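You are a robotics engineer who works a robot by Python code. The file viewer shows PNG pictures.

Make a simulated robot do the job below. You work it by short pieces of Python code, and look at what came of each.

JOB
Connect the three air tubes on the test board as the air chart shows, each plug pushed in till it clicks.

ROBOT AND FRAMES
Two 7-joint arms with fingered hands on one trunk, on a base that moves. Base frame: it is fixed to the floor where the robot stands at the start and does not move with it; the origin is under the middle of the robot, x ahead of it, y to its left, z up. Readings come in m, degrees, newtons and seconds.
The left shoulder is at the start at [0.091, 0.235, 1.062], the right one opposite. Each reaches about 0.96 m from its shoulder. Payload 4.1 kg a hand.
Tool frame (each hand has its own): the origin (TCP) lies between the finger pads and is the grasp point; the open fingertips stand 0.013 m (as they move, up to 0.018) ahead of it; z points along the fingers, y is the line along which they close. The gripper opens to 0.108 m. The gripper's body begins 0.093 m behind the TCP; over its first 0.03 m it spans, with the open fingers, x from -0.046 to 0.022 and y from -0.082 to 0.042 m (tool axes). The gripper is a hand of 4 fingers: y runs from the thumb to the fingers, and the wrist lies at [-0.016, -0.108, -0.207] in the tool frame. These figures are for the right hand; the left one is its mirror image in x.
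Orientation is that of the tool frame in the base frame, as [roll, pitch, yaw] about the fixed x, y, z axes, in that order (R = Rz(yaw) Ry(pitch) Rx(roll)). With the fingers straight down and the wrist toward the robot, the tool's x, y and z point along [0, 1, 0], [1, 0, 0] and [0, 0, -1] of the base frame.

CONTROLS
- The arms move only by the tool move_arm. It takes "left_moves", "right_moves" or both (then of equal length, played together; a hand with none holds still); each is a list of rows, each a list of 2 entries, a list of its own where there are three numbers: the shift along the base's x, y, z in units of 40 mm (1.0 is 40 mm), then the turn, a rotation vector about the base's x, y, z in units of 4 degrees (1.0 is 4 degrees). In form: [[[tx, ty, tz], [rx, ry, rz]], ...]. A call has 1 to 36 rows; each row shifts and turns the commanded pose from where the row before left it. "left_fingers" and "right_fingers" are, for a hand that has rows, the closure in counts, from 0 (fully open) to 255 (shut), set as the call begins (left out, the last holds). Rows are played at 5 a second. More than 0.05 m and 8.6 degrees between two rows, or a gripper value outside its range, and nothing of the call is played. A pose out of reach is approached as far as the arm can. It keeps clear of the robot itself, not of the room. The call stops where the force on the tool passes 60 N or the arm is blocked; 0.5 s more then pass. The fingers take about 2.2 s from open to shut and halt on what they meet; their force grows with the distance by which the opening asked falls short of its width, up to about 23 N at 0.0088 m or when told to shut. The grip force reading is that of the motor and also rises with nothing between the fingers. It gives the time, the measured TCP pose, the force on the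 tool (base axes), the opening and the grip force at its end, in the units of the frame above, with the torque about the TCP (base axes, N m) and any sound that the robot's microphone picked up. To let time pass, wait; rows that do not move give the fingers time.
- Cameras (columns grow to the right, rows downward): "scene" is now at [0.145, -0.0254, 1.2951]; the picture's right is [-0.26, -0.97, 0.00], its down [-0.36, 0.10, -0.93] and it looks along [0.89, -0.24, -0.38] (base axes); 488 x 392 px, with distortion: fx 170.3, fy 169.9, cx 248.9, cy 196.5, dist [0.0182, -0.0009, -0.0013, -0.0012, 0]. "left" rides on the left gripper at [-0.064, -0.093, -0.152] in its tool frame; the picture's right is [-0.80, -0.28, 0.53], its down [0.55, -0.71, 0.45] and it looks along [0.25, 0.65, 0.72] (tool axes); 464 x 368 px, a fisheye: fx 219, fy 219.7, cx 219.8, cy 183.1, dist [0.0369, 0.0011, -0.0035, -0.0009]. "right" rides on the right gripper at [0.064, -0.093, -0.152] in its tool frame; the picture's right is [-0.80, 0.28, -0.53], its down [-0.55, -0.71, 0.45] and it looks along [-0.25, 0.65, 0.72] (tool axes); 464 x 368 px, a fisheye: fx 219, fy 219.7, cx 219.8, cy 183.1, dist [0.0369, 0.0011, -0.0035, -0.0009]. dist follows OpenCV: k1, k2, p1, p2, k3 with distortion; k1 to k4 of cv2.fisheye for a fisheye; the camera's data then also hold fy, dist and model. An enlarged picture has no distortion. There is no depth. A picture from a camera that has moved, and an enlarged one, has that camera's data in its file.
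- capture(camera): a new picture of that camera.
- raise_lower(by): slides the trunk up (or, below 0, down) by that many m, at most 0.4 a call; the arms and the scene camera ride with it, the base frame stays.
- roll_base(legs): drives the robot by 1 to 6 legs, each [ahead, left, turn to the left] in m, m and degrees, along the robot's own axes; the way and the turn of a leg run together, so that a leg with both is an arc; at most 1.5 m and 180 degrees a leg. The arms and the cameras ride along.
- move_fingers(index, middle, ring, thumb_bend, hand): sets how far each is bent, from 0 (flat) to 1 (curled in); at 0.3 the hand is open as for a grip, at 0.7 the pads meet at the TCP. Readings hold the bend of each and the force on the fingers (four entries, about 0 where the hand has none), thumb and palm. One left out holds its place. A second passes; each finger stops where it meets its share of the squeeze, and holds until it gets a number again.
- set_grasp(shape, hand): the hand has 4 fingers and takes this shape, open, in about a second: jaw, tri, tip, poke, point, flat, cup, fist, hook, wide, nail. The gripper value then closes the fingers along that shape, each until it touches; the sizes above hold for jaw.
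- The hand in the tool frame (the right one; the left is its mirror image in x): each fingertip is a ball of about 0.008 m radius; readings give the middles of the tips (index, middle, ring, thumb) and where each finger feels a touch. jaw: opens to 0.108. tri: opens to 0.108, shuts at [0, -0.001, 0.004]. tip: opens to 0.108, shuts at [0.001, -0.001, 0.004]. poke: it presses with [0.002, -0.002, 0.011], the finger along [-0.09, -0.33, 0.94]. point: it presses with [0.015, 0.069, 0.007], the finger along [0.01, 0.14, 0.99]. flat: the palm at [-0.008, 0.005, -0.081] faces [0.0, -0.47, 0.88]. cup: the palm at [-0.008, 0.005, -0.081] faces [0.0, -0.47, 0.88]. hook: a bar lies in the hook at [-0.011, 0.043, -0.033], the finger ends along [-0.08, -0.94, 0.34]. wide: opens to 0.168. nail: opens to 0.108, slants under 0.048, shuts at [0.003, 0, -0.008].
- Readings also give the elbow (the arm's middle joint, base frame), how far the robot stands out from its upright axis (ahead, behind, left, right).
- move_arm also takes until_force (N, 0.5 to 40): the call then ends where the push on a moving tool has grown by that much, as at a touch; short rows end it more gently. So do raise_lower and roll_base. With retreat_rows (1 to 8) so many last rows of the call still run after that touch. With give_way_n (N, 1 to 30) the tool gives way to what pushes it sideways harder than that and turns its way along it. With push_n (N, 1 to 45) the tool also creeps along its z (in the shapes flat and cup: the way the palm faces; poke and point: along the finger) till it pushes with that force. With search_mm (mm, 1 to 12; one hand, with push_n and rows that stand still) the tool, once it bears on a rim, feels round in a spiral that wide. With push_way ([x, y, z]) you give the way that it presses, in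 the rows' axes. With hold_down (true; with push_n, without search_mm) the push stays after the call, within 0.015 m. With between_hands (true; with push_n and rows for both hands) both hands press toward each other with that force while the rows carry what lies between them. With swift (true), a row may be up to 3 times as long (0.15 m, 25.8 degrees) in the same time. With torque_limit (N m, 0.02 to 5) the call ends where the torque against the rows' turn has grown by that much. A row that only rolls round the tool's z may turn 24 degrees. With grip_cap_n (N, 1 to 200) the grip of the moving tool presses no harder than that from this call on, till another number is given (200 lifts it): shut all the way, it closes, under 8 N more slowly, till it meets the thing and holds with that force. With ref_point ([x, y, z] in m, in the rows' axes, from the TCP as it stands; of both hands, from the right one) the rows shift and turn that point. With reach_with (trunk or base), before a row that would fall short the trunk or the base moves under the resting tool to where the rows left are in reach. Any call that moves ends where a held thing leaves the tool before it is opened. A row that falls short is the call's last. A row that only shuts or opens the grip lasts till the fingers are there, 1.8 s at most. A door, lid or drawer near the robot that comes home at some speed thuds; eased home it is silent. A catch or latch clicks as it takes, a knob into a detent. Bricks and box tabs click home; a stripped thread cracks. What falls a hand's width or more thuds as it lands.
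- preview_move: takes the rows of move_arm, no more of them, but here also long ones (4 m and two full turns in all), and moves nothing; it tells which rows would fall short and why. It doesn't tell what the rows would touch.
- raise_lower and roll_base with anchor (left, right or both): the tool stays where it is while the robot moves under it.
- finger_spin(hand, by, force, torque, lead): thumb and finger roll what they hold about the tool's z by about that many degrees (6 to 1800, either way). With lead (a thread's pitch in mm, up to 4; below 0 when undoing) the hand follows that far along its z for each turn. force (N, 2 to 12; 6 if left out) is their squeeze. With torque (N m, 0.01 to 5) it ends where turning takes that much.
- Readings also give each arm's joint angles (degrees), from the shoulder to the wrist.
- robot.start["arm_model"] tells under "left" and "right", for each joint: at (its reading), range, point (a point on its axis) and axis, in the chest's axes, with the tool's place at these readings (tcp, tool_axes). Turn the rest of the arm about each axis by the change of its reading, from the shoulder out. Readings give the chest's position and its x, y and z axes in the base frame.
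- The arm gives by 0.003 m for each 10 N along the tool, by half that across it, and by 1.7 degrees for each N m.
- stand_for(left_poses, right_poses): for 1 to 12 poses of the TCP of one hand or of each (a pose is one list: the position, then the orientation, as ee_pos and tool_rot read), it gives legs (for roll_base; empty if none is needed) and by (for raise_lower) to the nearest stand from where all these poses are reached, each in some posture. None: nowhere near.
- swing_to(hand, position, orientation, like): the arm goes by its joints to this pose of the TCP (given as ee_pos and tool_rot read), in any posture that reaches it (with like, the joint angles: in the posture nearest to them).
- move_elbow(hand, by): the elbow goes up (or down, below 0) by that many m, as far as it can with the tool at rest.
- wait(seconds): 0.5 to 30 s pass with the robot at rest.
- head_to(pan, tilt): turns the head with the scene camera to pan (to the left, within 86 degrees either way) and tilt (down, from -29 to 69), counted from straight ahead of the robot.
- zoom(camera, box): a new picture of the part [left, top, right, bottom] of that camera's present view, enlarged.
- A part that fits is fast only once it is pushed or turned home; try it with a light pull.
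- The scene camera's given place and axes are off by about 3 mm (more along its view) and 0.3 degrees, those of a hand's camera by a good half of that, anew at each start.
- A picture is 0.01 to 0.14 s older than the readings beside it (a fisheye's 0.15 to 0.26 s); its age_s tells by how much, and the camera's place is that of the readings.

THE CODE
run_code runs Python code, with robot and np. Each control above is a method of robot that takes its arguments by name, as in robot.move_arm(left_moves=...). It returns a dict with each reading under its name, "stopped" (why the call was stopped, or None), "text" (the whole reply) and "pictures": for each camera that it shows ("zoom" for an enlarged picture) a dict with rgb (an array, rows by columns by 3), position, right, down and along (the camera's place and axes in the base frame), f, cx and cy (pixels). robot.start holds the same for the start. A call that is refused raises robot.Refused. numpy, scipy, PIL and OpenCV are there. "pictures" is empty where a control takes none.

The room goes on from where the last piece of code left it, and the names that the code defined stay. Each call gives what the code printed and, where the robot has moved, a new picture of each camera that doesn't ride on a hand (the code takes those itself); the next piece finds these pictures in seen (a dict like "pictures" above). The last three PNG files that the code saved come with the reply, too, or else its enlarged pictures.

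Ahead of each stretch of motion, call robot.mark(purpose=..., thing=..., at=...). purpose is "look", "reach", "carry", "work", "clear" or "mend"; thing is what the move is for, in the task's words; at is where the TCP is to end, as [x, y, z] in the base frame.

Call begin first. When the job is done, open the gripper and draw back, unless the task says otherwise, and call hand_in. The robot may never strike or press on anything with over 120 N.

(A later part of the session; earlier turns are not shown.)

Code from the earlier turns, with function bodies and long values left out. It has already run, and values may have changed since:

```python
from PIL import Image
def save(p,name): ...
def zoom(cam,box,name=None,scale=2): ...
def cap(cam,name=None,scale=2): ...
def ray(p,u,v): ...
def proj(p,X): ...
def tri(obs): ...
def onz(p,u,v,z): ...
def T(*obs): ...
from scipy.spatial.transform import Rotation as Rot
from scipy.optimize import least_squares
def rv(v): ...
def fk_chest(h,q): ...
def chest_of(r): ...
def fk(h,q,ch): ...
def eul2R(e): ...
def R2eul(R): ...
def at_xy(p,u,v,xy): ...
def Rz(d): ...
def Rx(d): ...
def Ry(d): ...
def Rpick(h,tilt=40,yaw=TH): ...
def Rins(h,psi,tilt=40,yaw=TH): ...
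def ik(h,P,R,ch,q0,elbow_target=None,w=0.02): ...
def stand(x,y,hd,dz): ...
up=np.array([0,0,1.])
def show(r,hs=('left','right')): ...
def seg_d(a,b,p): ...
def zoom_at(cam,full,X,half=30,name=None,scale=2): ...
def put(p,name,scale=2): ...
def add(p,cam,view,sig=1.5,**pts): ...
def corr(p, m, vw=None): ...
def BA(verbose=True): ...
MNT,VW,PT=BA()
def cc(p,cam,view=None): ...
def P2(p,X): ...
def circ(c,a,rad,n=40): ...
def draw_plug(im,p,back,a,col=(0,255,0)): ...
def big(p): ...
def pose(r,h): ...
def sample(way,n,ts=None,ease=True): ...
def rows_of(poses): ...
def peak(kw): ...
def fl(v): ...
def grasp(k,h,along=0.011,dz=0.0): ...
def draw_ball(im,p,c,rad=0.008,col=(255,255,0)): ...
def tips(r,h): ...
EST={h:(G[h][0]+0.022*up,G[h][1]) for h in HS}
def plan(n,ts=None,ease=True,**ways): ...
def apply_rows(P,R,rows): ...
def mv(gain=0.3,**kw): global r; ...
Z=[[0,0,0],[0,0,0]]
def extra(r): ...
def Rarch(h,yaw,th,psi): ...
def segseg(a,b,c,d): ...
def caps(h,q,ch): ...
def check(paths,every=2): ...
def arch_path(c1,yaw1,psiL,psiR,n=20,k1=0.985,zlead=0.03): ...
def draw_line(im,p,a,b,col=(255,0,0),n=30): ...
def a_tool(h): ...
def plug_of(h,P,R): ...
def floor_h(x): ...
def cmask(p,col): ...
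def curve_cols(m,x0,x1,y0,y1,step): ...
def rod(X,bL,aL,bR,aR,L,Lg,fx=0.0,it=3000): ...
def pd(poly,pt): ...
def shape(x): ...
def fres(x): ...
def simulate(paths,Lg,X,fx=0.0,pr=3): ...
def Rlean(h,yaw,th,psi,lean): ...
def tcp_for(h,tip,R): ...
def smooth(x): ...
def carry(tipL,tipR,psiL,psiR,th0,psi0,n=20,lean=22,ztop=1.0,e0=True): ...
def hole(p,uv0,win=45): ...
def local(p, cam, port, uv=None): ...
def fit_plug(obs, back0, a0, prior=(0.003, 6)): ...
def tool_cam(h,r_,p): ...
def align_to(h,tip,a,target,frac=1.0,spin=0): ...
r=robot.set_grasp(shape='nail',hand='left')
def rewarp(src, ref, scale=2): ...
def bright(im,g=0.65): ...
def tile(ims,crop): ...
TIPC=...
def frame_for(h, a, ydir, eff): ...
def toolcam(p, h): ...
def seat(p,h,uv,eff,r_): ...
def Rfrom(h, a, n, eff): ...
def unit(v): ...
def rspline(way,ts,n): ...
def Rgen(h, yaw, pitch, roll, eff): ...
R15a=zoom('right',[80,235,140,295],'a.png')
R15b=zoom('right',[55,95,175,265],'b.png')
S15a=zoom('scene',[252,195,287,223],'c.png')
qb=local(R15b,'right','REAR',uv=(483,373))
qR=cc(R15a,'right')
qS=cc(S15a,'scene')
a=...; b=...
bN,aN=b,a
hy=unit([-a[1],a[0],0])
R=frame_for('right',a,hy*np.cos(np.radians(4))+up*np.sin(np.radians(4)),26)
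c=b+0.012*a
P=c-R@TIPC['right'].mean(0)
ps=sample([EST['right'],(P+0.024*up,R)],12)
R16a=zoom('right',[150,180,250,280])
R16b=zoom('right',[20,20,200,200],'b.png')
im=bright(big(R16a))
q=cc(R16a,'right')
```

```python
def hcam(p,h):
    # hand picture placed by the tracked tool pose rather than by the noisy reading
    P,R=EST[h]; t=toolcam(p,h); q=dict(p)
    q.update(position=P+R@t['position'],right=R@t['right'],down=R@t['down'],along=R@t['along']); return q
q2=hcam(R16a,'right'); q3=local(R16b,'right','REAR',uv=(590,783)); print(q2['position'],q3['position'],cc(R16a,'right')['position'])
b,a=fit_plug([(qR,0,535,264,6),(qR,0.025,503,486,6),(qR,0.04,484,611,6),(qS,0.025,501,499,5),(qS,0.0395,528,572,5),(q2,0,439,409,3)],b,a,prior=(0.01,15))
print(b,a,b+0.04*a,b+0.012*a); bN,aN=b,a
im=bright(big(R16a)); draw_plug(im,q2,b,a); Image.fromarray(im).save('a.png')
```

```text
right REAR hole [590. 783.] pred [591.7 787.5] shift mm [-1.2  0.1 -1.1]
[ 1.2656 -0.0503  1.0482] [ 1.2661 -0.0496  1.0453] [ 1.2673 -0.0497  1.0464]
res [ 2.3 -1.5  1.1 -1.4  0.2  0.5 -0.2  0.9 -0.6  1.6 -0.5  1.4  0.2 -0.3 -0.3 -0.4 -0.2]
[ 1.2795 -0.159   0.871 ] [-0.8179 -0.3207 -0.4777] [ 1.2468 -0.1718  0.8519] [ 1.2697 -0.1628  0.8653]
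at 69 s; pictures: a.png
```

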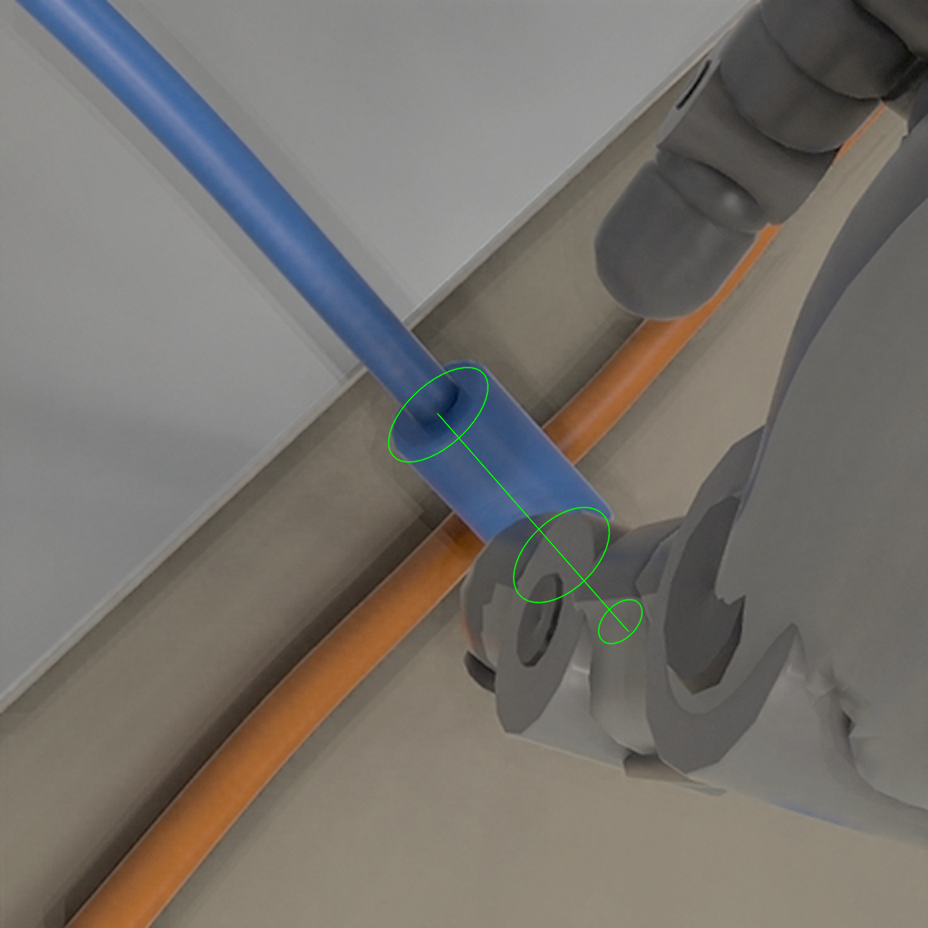

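```python
hy=unit([-a[1],a[0],0]); R=frame_for('right',a,hy*np.cos(np.radians(4))+up*np.sin(np.radians(4)),22)
c=b+0.0115*a-0.0005*up; P=c-R@TIPC['right'].mean(0); GR=(P,R)
robot.mark(purpose='mend',thing='blue tube, plug on the table',at=fl(P))
mv(**plan(4,right=[GR]),until_force=4); show(r,['right'])
mv(right_moves=[Z]*2,right_fingers=255,grip_cap_n=10); show(r,['right']); print(r.get('right_touch'),r['right_fingertips'])
R17a=zoom('right',[165,180,260,275]); Image.fromarray(bright(big(R17a))).save('a.png'); r17=r
P,R=EST['right']; s=least_squares(lambda x:Rot.from_matrix(Rgen('right',*x,22)@R.T).as_rotvec(),[-60,25,5]).x; print(s)
dv=unit([-0.9,-0.44,0])
way=[(P+0.03*dv+0.014*up,Rgen('right',s[0]+1,s[1]-4,s[2],22)),(P+0.09*dv+0.012*up,Rgen('right',s[0]+4,s[1]-10,s[2],22)),(P+0.135*dv+0.001*up,Rgen('right',s[0]+5,s[1]-14,s[2],22))]
kw=plan(13,right=way); print(robot.preview_move(**kw)['text'].split('\n')[0])
robot.mark(purpose='mend',thing='blue tube, out from behind the table',at=fl(way[-1][0]))
mv(**kw); show(r,['right']); print(r.get('right_touch'),r['right_fingertips']); extra(r)
R18a=zoom('right',[165,180,260,275]); Image.fromarray(bright(big(R18a))).save('b.png'); R18=cap('right','c.png'); r18=r
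```

```text
left meas-cmd mm [ 0.2  0.2 -0.2] deg [0.12 0.07 0.03]
right meas-cmd mm [-0.5  1.2 -0.6] deg [-0.11  0.04 -0.2 ]
t 70.6 stopped None base [0.5596, -0.1026, 0.0] chest [0.5651, -0.1, 1.3026]
right [1.2689, -0.1623, 0.8682] [176.8, -6.5, 19.9] F [1.2, 0.2, 0.7] w 0.027 g 0.1 
   q [60.4, 12.5, -75.2, 67.2, 31.7, -103.2, 139.1] elb [0.9792, -0.3283, 1.1249] ff [0.0, 0.0, 0.1, 0.0, 0.1, 0.1]
left meas-cmd mm [ 0.  0. -0.] deg [-0.01  0.11 -0.14]
right meas-cmd mm [-0.2  0.9 -0.1] deg [-0.08  0.02 -0.14]
t 72.6 stopped None base [0.5596, -0.1026, 0.0] chest [0.5649, -0.1001, 1.3026]
right [1.2691, -0.1622, 0.8685] [176.8, -6.5, 19.9] F [0.5, 0.2, 0.9] w 0.0041 g 9.5 
   q [60.4, 12.5, -75.2, 67.2, 31.7, -103.1, 139.0] elb [0.9792, -0.3283, 1.1249] ff [10.2, 0.0, 0.0, 0.0, 10.3, 0.0]
[[0.0009, 0.0052, 0.0047], None, None, [-0.0002, -0.0078, 0.0035]] [[0.0006, 0.0096, 0.0052], [-0.0095, -0.004, -0.0586], [-0.0276, -0.0067, -0.0664], [0.0, -0.0137, 0.0036]]
[-68.6641  28.4977   3.5672]
every row is in reach
left meas-cmd mm [ 0.1 -0.3 -0. ] deg [-0.01  0.07 -0.1 ]
right meas-cmd mm [0.2 0.6 1.2] deg [ 0.15  0.11 -0.01]
t 75.7 stopped None base [0.5596, -0.1026, 0.0] chest [0.564, -0.1004, 1.3033]
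right [1.1481, -0.2215, 0.8708] [176.7, 7.5, 25.0] F [1.2, -0.8, 0.2] w 0.0035 g 10.2 
   q [59.4, 26.4, -82.6, 96.7, 45.9, -115.7, 144.6] elb [0.9794, -0.4225, 1.1395] ff [10.5, 0.0, 0.0, 0.1, 10.4, 0.0]
[[0.0019, 0.0053, 0.0056], None, None, [0.0006, -0.007, 0.0039]] [[0.0026, 0.0095, 0.0048], [-0.0093, -0.0023, -0.0651], [-0.0274, -0.0044, -0.0708], [-0.0001, -0.0142, 0.0029]]
["right joints allow a turn about the tool's z of: [30.0, -140.0]"]
at 76 s; pictures: scene, a.png, b.png, c.png
```

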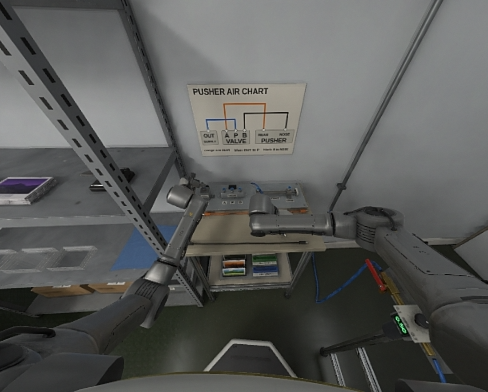

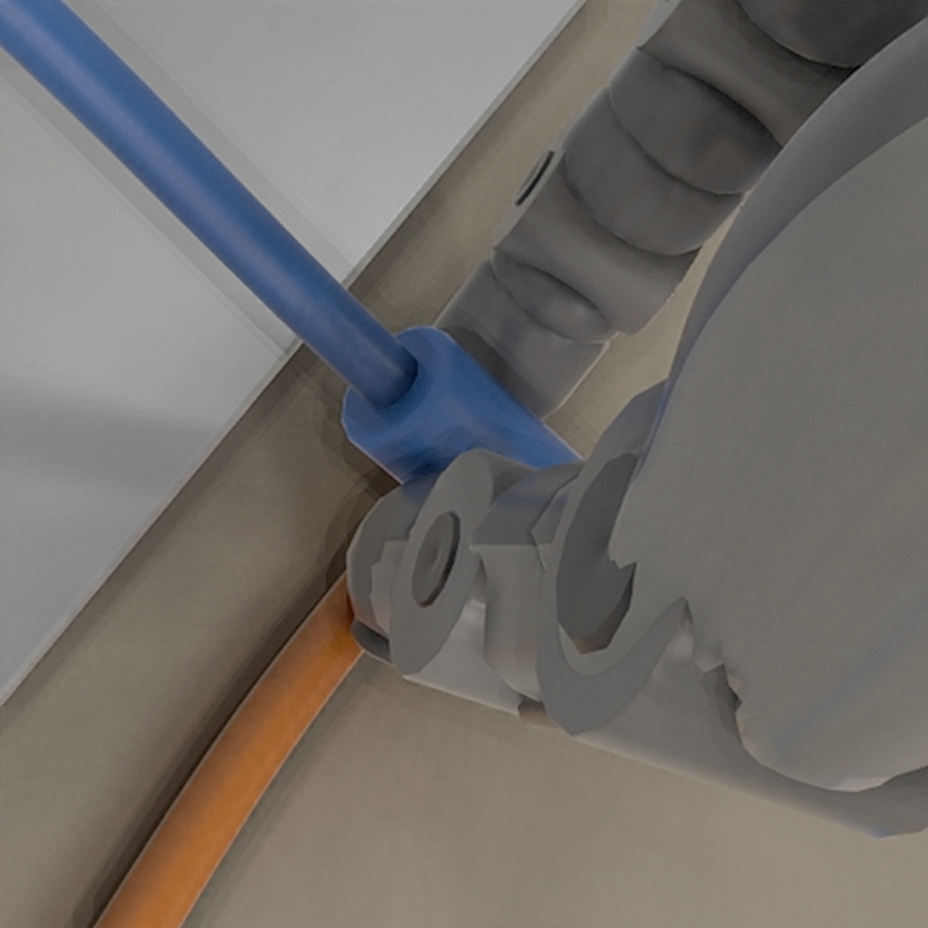

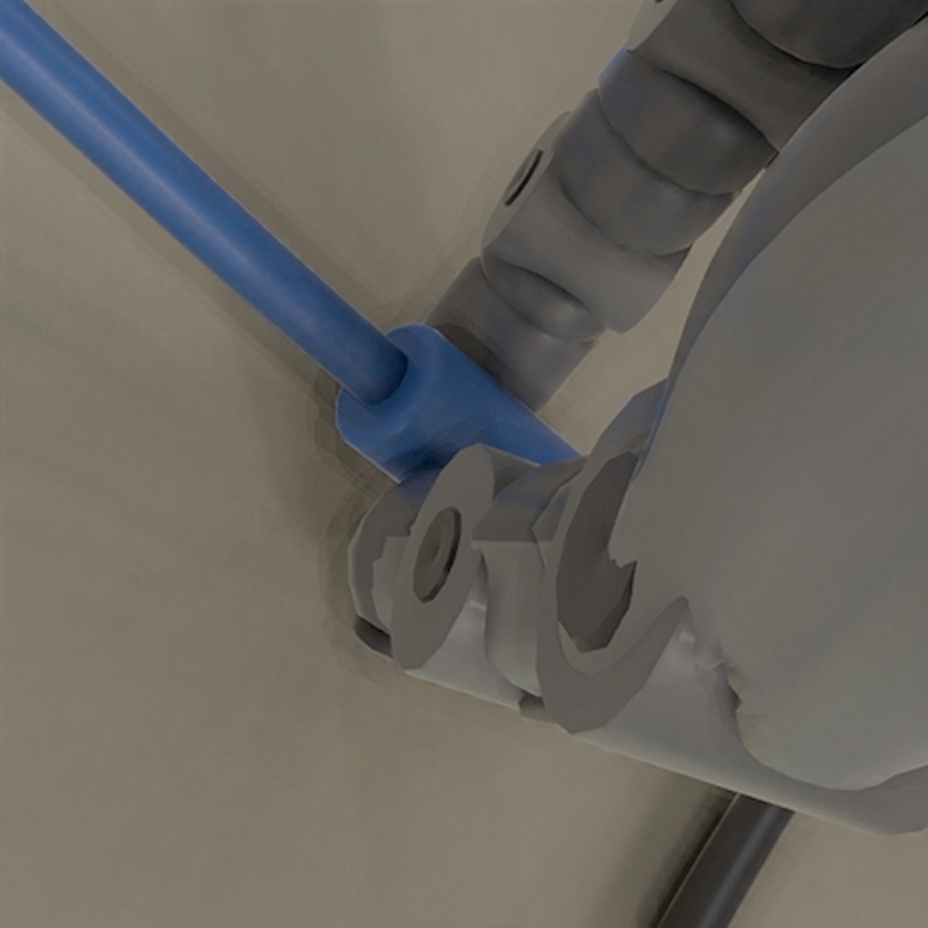

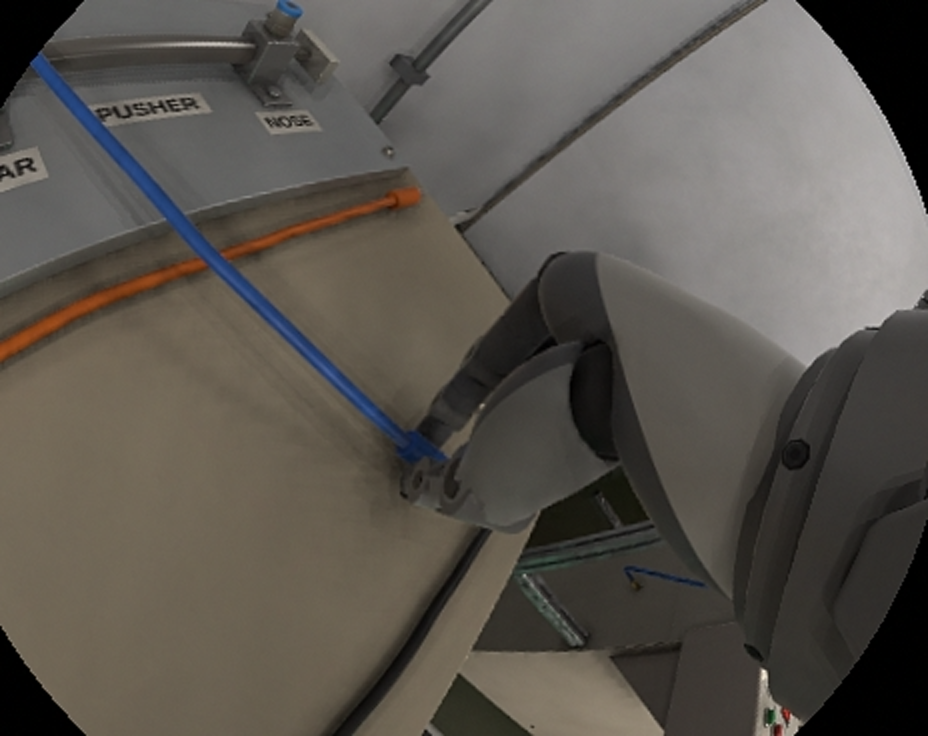

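```python
seat(R17a,'right',(392,378),20,r17); seat(R18a,'right',(384,376),18,r18)
S18a=zoom('scene',[225,165,305,229],'a.png'); L18=cap('left','b.png'); R18b=zoom('right',[0,0,130,150],'c.png')
```

```text
right back in tool [ 0.0117 -0.0015  0.0009] along 11.9 out 0.6
right back in tool [ 0.0125 -0.0018  0.0008] along 11.7 out 0.6
at 76 s; pictures: a.png, b.png, c.png
```

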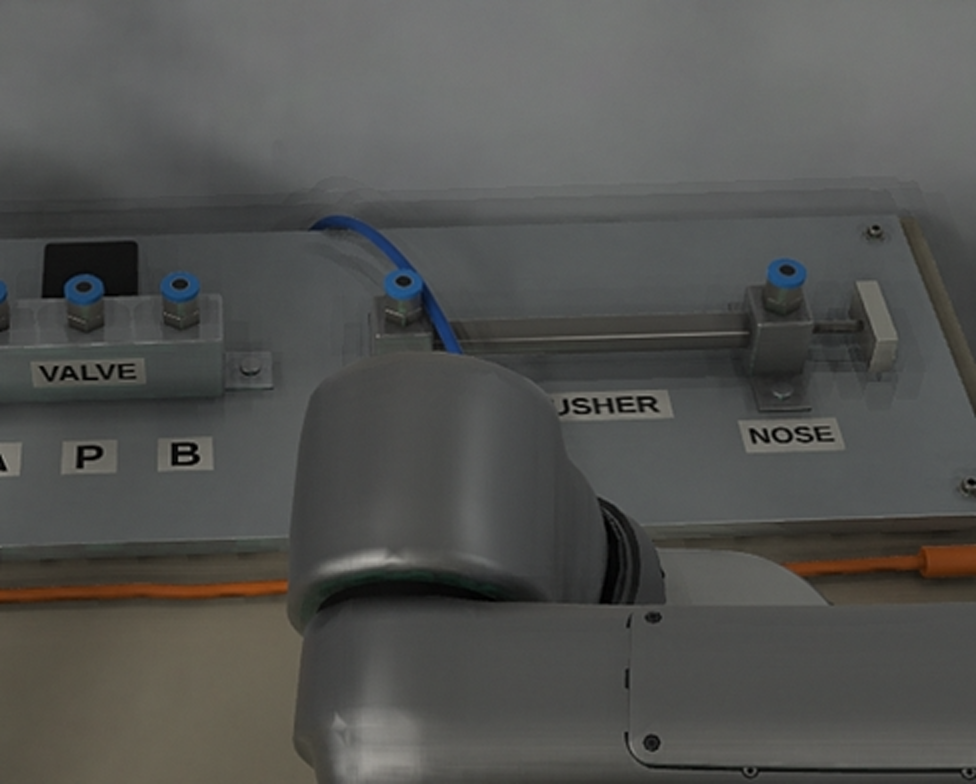

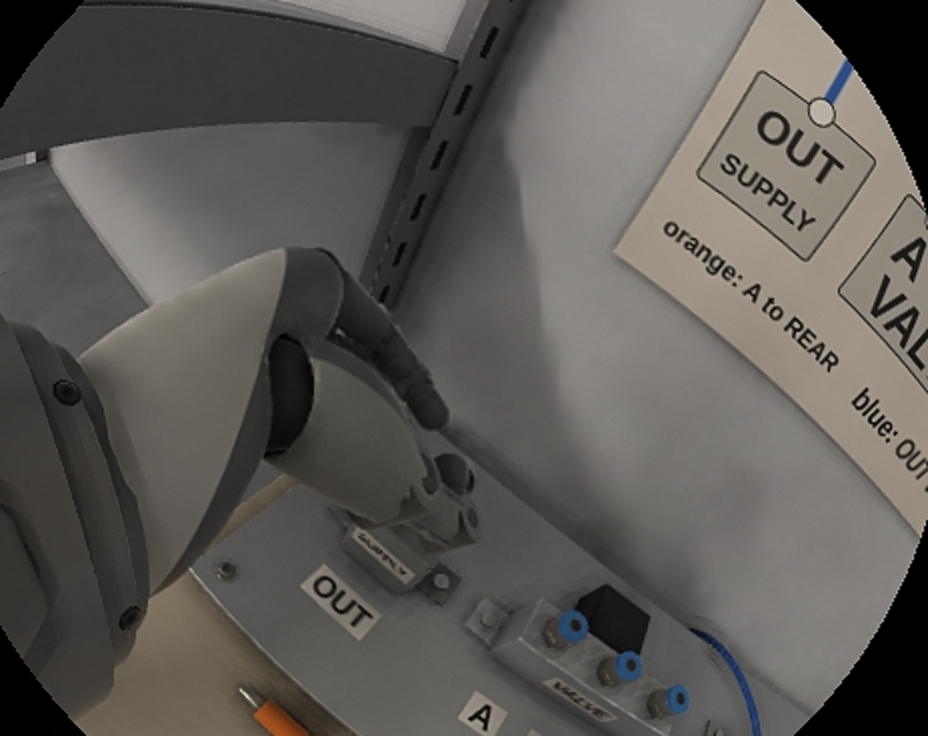

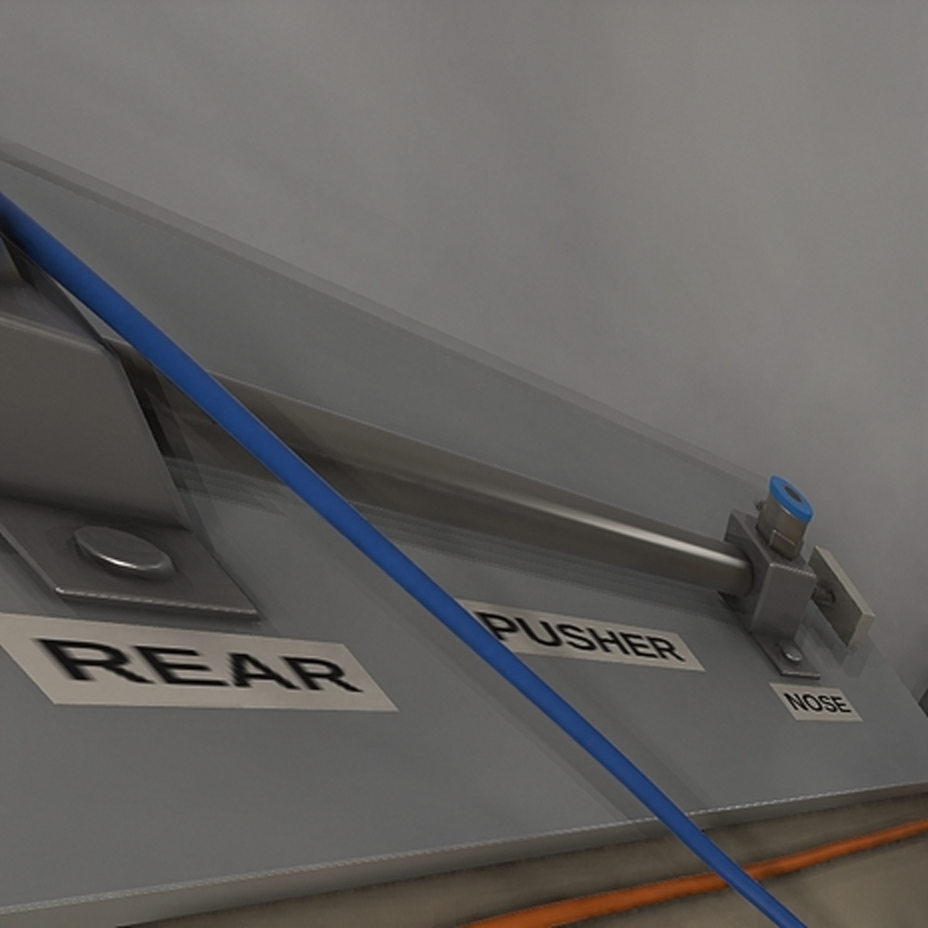

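```python
P,R=EST['right']
Rr=Rgen('right',-63,0,0,-16)
Pm=np.array([1.335,-0.137,0.888])
way=[(P+np.array([0.02,0.008,0.025]),Rgen('right',-64,0,3,3)),((P+Pm)/2+np.array([0,0,0.05]),Rgen('right',-63,0,1,-8)),(Pm+0.03*up,Rr)]
ps=sample([EST['right']]+way,13,ts=[0,0.2,0.58,1]); check({'right':ps},4)
t=robot.preview_move(right_moves=rows_of(ps)+[[[0,0,-0.035/0.04],[0,0,0]]])['text']; print(t)
assert t.startswith('every')
robot.mark(purpose='mend',thing='blue tube, hold at its middle',at=fl(Pm))
mv(right_moves=[[[0,0,-0.004/0.04],[0,0,0]],Z],right_fingers=175)
R19=cap('right'); R19b=zoom('right',[0,0,130,150],'c.png'); q19=hcam(R19b,'right')
ps=sample([EST['right']]+way,13,ts=[0,0.2,0.58,1])
mv(right_moves=rows_of(ps)); show(r,['right'])
R20=cap('right','b.png'); R20a=zoom('right',[110,140,260,290],'a.png'); q20=hcam(R20a,'right')
```

```text
4 arms 0.128 wrist-wrist | L 0.018 wrist-shelf | R 0.089 fing-edge [ 23.  13.  -8.  88. -11. -51.  99.] [  64.   28.  -85.   98.   47. -111.  147.]
8 arms 0.120 wrist-wrist | L 0.018 wrist-shelf | R 0.139 upper-plate [ 23.  13.  -8.  88. -11. -51.  99.] [  68.   25.  -83.   87.   42. -100.  145.]
12 arms 0.106 wrist-wrist | L 0.018 wrist-shelf | R 0.179 upper-pole [ 23.  13.  -8.  88. -11. -51.  99.] [ 70.  17. -85.  69.  40. -88. 142.]
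13 arms 0.105 wrist-wrist | L 0.018 wrist-shelf | R 0.183 upper-pole [ 23.  13.  -8.  88. -11. -51.  99.] [ 71.  16. -85.  66.  40. -87. 141.]
every row is in reach
right fingertips at the last pose, as now bent (base frame): [[1.343, -0.144, 0.878], [1.311, -0.146, 0.941], [1.293, -0.153, 0.943], [1.33, -0.123, 0.879]]
left meas-cmd mm [ 0.2  0.8 -0. ] deg [-0.01  0.05 -0.07]
right meas-cmd mm [ 0.8  1.5 -1.2] deg [ 0.1   0.08 -0.01]
left meas-cmd mm [ 0.1  0.9 -0. ] deg [-0.    0.04 -0.05]
right meas-cmd mm [-0.2  0.9 -0.3] deg [-0.18  0.13 -0.13]
t 80.6 stopped None base [0.5596, -0.1026, 0.0] chest [0.5646, -0.0998, 1.3031]
right [1.3348, -0.1361, 0.9177] [179.9, -15.8, 26.9] F [0.1, 0.1, 0.0] w 0.0319 g 0.0 
   q [71.7, 16.7, -86.4, 67.4, 41.1, -87.2, 142.6] elb [1.0131, -0.336, 1.1954] ff [0.0, 0.0, 0.1, 0.0, 0.0, 0.0]
at 81 s; pictures: scene, c.png, b.png, a.png
```

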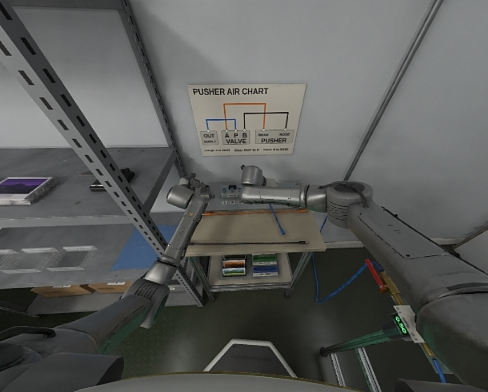

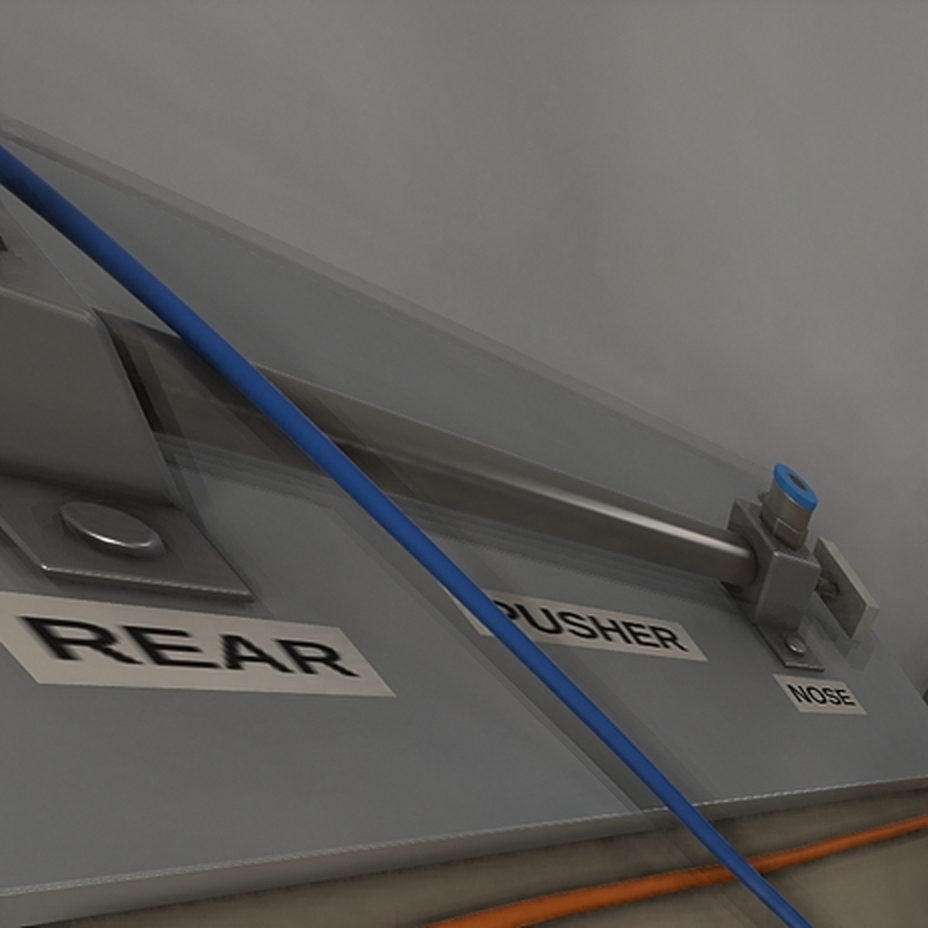

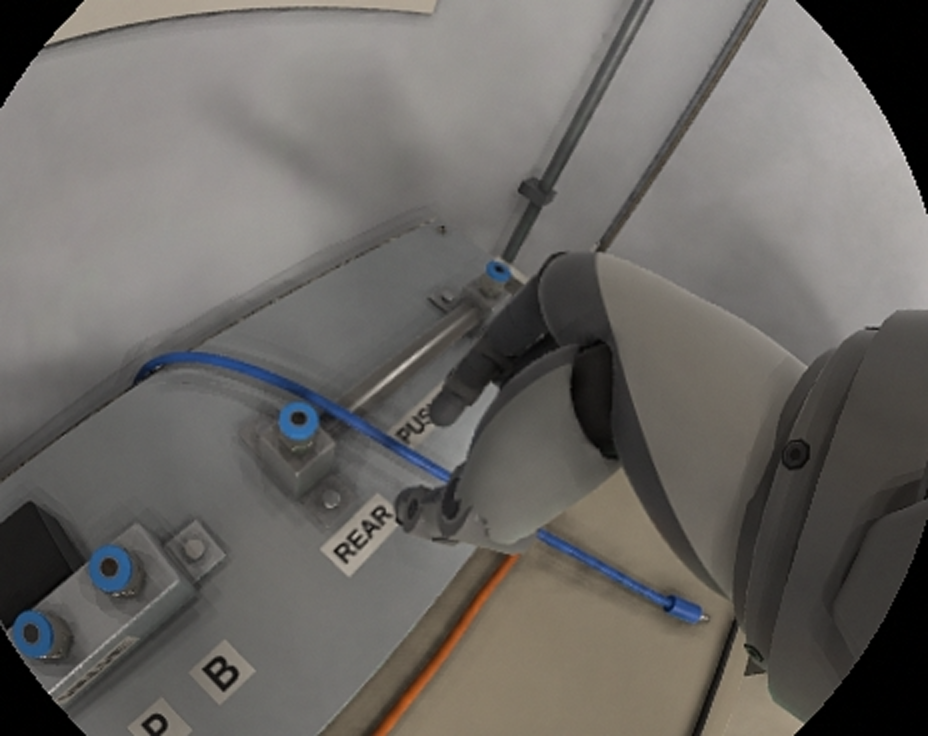

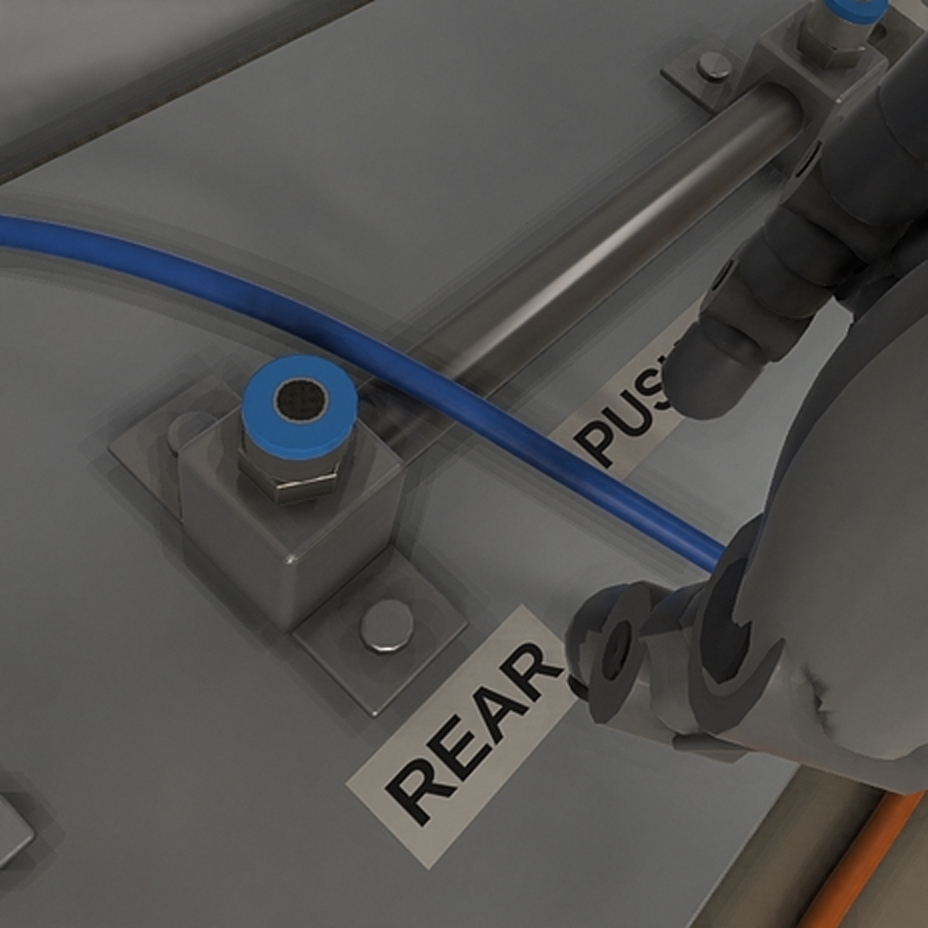

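```python
def shift_to(q,X,uv):
    o,d=ray(q,(uv[0]-.5)/2,(uv[1]-.5)/2); v=X-o; off=v-(v@d)*d; q=dict(q); q['position']=q['position']+off; print('shift',(off*1000).round(1)); return q
qa=shift_to(q19,PT['Rfr'],(396,696)); qb=shift_to(q20,PT['REAR'],(300,399)); print(P2(qb,PT['Rbl']))
ca=curve_cols(cmask(R19b,'b'),5,790,130,925,4); cb=curve_cols(cmask(R20a,'b'),380,715,350,580,30)
for u,v in cb:
    o,d=ray(qb,(u-.5)/2,(v-.5)/2); ts=np.arange(0.16,0.26,0.0003); uv=np.array([P2(qa,o+t*d) for t in ts])
    e=np.abs(np.interp(uv[:,0],ca[:,0],ca[:,1])-uv[:,1]); i=e.argmin(); print(u,v,o+ts[i]*d,round(e[i],1),'| on z=.885',onz(qb,u/2,v/2,0.885))
print('near plug',onz(hcam(R20,'right'),672/2,605/2,0.856))
```

```text
shift [ 0.1  0.5 -0. ]
shift [0.3 0.1 0.1]
[347.9273 776.3956]
380.0 363.5 [ 1.3904 -0.1245  0.8924] 0.1 | on z=.885 [ 1.3934 -0.1277  0.885 ]
410.0 377.0 [ 1.3859 -0.128   0.8903] 0.0 | on z=.885 [ 1.3879 -0.1304  0.885 ]
440.0 393.0 [ 1.3803 -0.1305  0.89  ] 0.2 | on z=.885 [ 1.382  -0.1327  0.885 ]
470.0 410.0 [ 1.3745 -0.1329  0.8894] 0.1 | on z=.885 [ 1.3758 -0.135   0.885 ]
500.0 428.0 [ 1.3686 -0.1353  0.8886] 0.0 | on z=.885 [ 1.3696 -0.137   0.885 ]
530.0 445.0 [ 1.3632 -0.1384  0.8868] 0.1 | on z=.885 [ 1.3635 -0.1392  0.885 ]
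560.0 463.5 [ 1.3571 -0.1407  0.8861] 0.1 | on z=.885 [ 1.3572 -0.1412  0.885 ]
590.0 478.5 [ 1.352  -0.1446  0.8831] 0.0 | on z=.885 [ 1.3515 -0.1437  0.885 ]
620.0 497.5 [ 1.3457 -0.1467  0.8829] 0.1 | on z=.885 [ 1.3452 -0.1456  0.885 ]
650.0 515.0 [ 1.3398 -0.1497  0.8812] 0.1 | on z=.885 [ 1.3391 -0.1477  0.885 ]
680.0 533.5 [ 1.3336 -0.1523  0.88  ] 0.1 | on z=.885 [ 1.3329 -0.1497  0.885 ]
710.0 551.5 [ 1.3274 -0.1552  0.8786] 0.0 | on z=.885 [ 1.3267 -0.1517  0.885 ]
near plug [ 1.161  -0.2164  0.856 ]
at 81 s; pictures: none, as the robot has not moved
```

```python
td=unit([1.3273-1.3686,-0.1552+0.1353,0.8786-0.8886]); print(td)
R=frame_for('right',td,unit([-td[1],td[0],0]),-2)
c=np.array([1.348,-0.1458,0.8830]); P=c+0.0035*R[:,2]-R@TIPC['right'].mean(0); print(P,R2eul(R))
robot.mark(purpose='mend',thing='blue tube, hold at its middle',at=fl(P))
P0=EST['right'][0]
mv(**plan(5,right=[(P+0.016*up+0.15*(P0-P)*np.array([1,1,0]),R),(P,R)])); show(r,['right'])
mv(right_moves=[Z]*2,right_fingers=255,grip_cap_n=8); show(r,['right']); print(r.get('right_touch'),r['right_fingertips'])
R21a=zoom('right',[165,180,260,275]); Image.fromarray(bright(big(R21a))).save('a.png')
```

```text
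[-0.8802 -0.4241 -0.2131]
[ 1.3478 -0.1467  0.8831] [180.     -14.3052  25.7266]
left meas-cmd mm [ 0.1  0.7 -0.1] deg [ 0.05 -0.    0.05]
right meas-cmd mm [-0.4  0.6 -0.8] deg [-0.13 -0.17  0.22]
t 81.9 stopped None base [0.5596, -0.1026, 0.0] chest [0.5647, -0.0996, 1.3031]
right [1.3474, -0.1461, 0.8823] [179.8, -14.4, 26.0] F [0.4, -0.1, 0.3] w 0.0319 g 0.1 
   q [70.0, 12.6, -87.6, 57.0, 41.3, -82.3, 139.6] elb [1.0081, -0.314, 1.1771] ff [0.1, 0.0, 0.0, 0.1, 0.1, 0.0]
left meas-cmd mm [ 0.2  0.6 -0.1] deg [-0.12 -0.03 -0.03]
right meas-cmd mm [-0.2  0.5 -0.3] deg [-0.05 -0.21  0.16]
t 83.8 stopped None base [0.5596, -0.1026, 0.0] chest [0.5647, -0.0996, 1.3031]
right [1.3475, -0.146, 0.8826] [179.8, -14.5, 26.0] F [0.6, -1.1, 0.7] w 0.0 g 7.9 
   q [70.0, 12.7, -87.5, 57.1, 41.3, -82.4, 139.7] elb [1.0058, -0.3122, 1.1756] ff [0.1, 0.0, 0.1, 0.0, 0.0, 0.1]
None [[0.0018, 0.0041, 0.0048], [-0.0093, -0.004, -0.0553], [-0.0273, -0.007, -0.0631], [0.0009, -0.0076, 0.0037]]
at 84 s; pictures: scene, a.png
```

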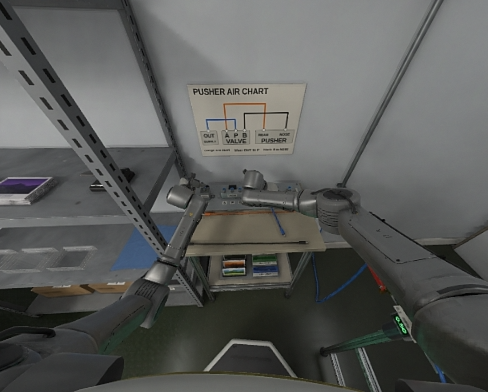

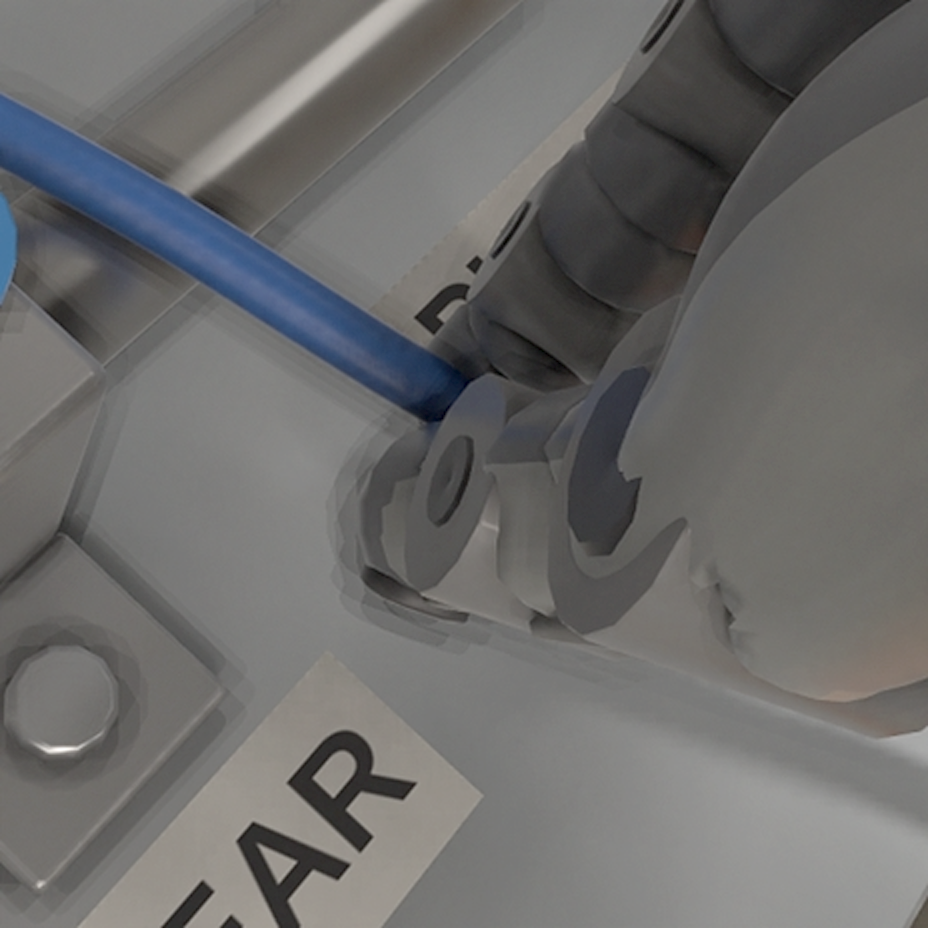

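```python
way=[(np.array([1.357,-0.142,0.912]),Rgen('right',-64,0,0,-17)),(np.array([1.392,-0.122,0.965]),Rgen('right',-62,0,2,-20)),(np.array([1.39,-0.118,1.03]),Rgen('right',-60,0,4,-15))]
ps=sample([EST['right']]+way,11,ts=[0,0.25,0.62,1]); check({'right':ps},4)
t=robot.preview_move(right_moves=rows_of(ps))['text']; print(t); assert t.startswith('every')
robot.mark(purpose='mend',thing='blue tube, out from behind the table',at=fl(ps[-1][0]))
mv(right_moves=rows_of(ps)); show(r,['right']); print(r.get('right_touch'))
R22=cap('right','a.png'); S22a=zoom('scene',[205,150,305,250],'b.png'); L22=cap('left','c.png')
```

```text
4 arms 0.117 wrist-wrist | L 0.017 wrist-shelf | R 0.193 upper-pole [ 23.  13.  -8.  88. -11. -51.  99.] [ 72.  14. -86.  59.  41. -82. 140.]
8 arms 0.140 wrist-wrist | L 0.017 wrist-shelf | R 0.214 upper-pole [ 23.  13.  -8.  88. -11. -51.  99.] [ 79.  13. -85.  56.  43. -83. 135.]
11 arms 0.149 cam-wrist | L 0.017 wrist-shelf | R 0.223 upper-pole [ 23.  13.  -8.  88. -11. -51.  99.] [ 82.  13. -84.  55.  46. -87. 130.]
every row is in reach
right fingertips at the last pose, as now bent (base frame): [[1.396, -0.121, 1.026], [1.366, -0.123, 1.082], [1.348, -0.13, 1.085], [1.388, -0.11, 1.025]]
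left meas-cmd mm [-0.6 -0.4  0.1] deg [-0.08 -0.02 -0.02]
right meas-cmd mm [ 0.9 -1.  -0.6] deg [ 0.08  0.12 -0.03]
t 87.5 stopped None base [0.5596, -0.1026, 0.0] chest [0.5649, -0.0995, 1.3036]
right [1.3909, -0.119, 1.0294] [176.0, -14.9, 31.0] F [-0.1, -0.1, 0.0] w 0.0 g 7.8 
   q [81.9, 13.4, -83.8, 57.1, 46.0, -87.9, 130.4] elb [1.0242, -0.2952, 1.2577] ff [0.1, 0.1, 0.0, 0.1, 0.0, 0.1]
None
at 88 s; pictures: scene, a.png, b.png, c.png
```

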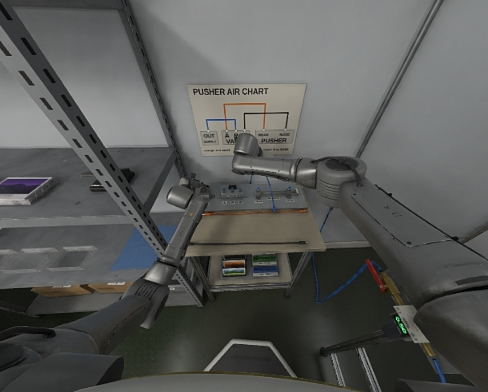

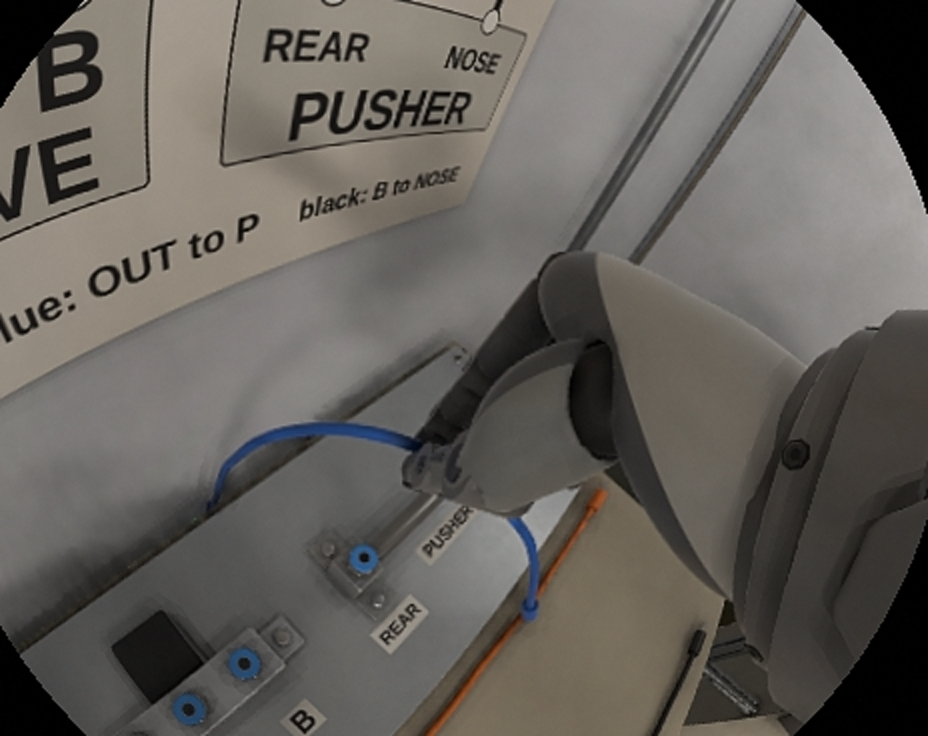

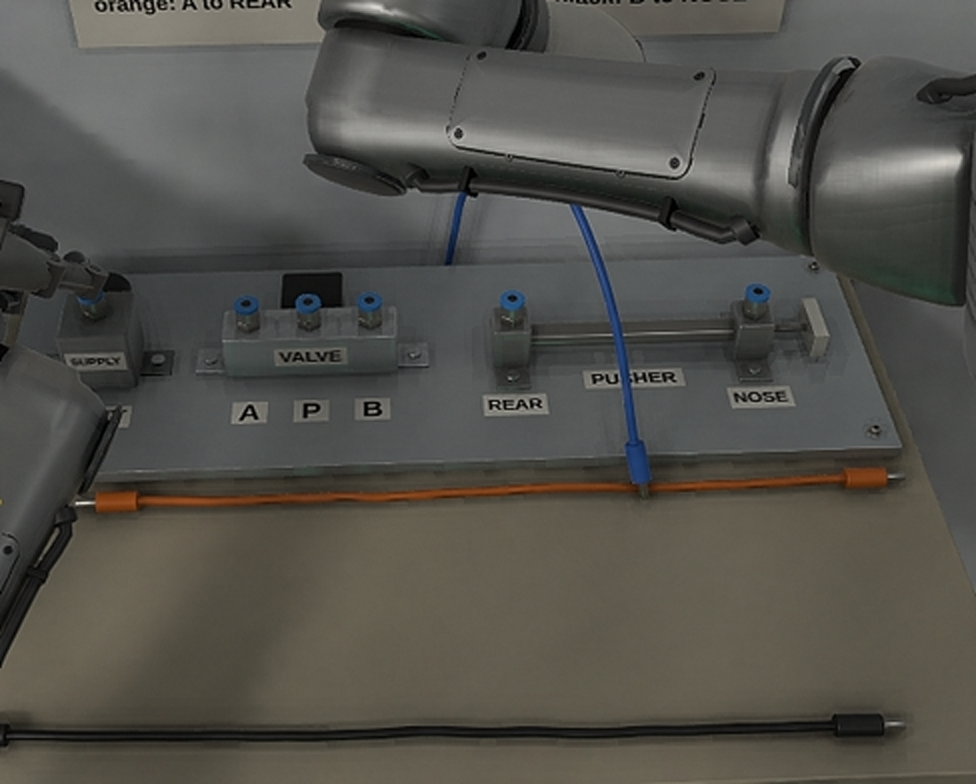

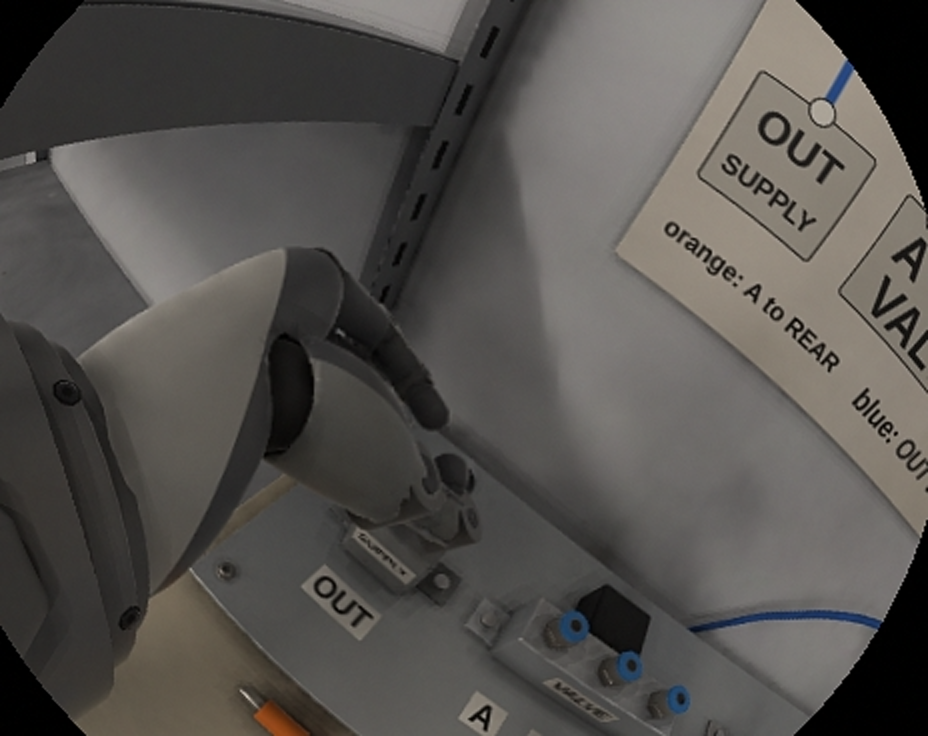

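```python
wayR=[(np.array([1.375,-0.118,1.13]),Rgen('right',-56,0,6,-8)),(np.array([1.335,-0.085,1.205]),Rgen('right',-33,0,10,-3)),(np.array([1.30,0.0,1.205]),Rgen('right',4,0,15,0))]
psR=sample([EST['right']]+wayR,26,ts=[0,0.28,0.58,1])
Lw=(np.array([1.235,0.165,1.01]),Rarch('left',6,85,52))
psL=sample([EST['left'],Lw],16); psL=psL+[psL[-1]]*10
check({'left':psL,'right':psR},4)
kw=dict(left_moves=rows_of(psL),right_moves=rows_of(psR)); print(peak(kw)); t=robot.preview_move(**kw)['text']; print(t)
```

```text
4 arms 0.155 cam-wrist | L 0.023 wrist-shelf | R 0.230 upper-pole [ 21.  13.  -9.  92. -12. -55.  98.] [ 85.  13. -83.  55.  49. -90. 126.]
8 arms 0.172 cam-wrist | L 0.037 wrist-shelf | R 0.238 upper-pole [ 18.  13. -10. 101. -14. -62.  96.] [ 89.  15. -81.  58.  52. -96. 121.]
12 arms 0.191 cam-wrist | L 0.043 wrist-post | R 0.241 upper-pole [ 16.  13. -12. 109. -16. -70.  93.] [ 94.  20. -80.  71.  53. -99. 114.]
16 arms 0.186 cam-cam | L 0.047 wrist-post | R 0.240 upper-pole [ 15.  13. -13. 113. -17. -73.  92.] [ 95.  25. -80.  83.  51. -94. 104.]
20 arms 0.155 cam-cam | L 0.047 wrist-post | R 0.237 upper-pole [ 15.  13. -13. 113. -17. -73.  92.] [ 95.  26. -81.  89.  47. -86.  97.]
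24 arms 0.141 cam-cam | L 0.047 wrist-post | R 0.234 cam-post [ 15.  13. -13. 113. -17. -73.  92.] [ 94.  27. -81.  92.  45. -79.  91.]
26 arms 0.139 cam-cam | L 0.047 wrist-post | R 0.230 cam-post [ 15.  13. -13. 113. -17. -73.  92.] [ 94.  27. -81.  92.  44. -77.  90.]
{'left_moves': (np.float64(11.0), np.float64(0.9)), 'right_moves': (np.float64(19.9), np.float64(5.1))}
every row is in reach
left fingertips at the last pose, as now bent (base frame): [[1.238, 0.179, 1.019], [1.194, 0.182, 1.039], [1.176, 0.189, 1.032], [1.22, 0.153, 1.017]]
right fingertips at the last pose, as now bent (base frame): [[1.306, 0.003, 1.201], [1.282, -0.01, 1.266], [1.279, -0.028, 1.272], [1.293, 0.001, 1.199]]
at 88 s; pictures: scene
```

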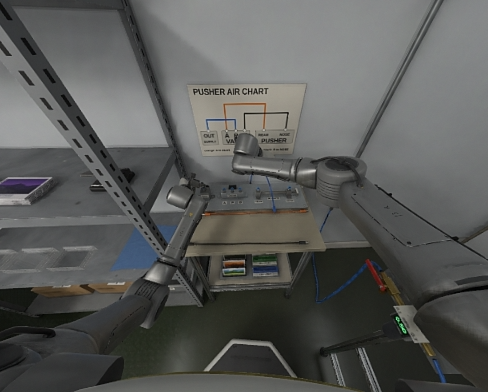

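```python
robot.mark(purpose='mend',thing='blue tube, lifted over the board',at=fl(psR[-1][0]))
r=robot.set_grasp(shape='tip',hand='left')
mv(**kw,left_fingers=160); show(r); extra(r)
R23=cap('right','a.png'); S23a=zoom('scene',[175,130,295,230],'b.png'); L23=cap('left','c.png')
```

```text
left meas-cmd mm [-0.6 -1.4  2.1] deg [ 0.06 -0.2   0.08]
right meas-cmd mm [ 0.   0.3 -0.2] deg [0.19 0.21 0.  ]
t 95.1 stopped None base [0.5596, -0.1026, 0.0] chest [0.5636, -0.0996, 1.3022]
left [1.2344, 0.1636, 1.0121] [174.0, 46.9, 143.6] F [0.5, -0.3, -0.2] w 0.0394 g 0.1 
   q [14.3, 12.1, -13.1, 114.2, -17.5, -74.0, 91.5] elb [0.7583, 0.207, 0.9477] ff [0.0, 0.0, 0.0, 0.0, 0.1, 0.0]
right [1.3, 0.0003, 1.2048] [165.2, -0.2, 94.0] F [0.6, 0.3, 0.0] w 0.0 g 7.4 
   q [94.8, 27.0, -81.4, 92.6, 44.5, -76.8, 90.3] elb [1.0329, -0.3509, 1.3703] ff [0.0, 0.1, 0.0, 0.0, 0.0, 0.0]
["left joints allow a turn about the tool's z of: [360.0, -70.0]", "right joints allow a turn about the tool's z of: [90.0, -120.0]"]
at 96 s; pictures: scene, a.png, b.png, c.png
```

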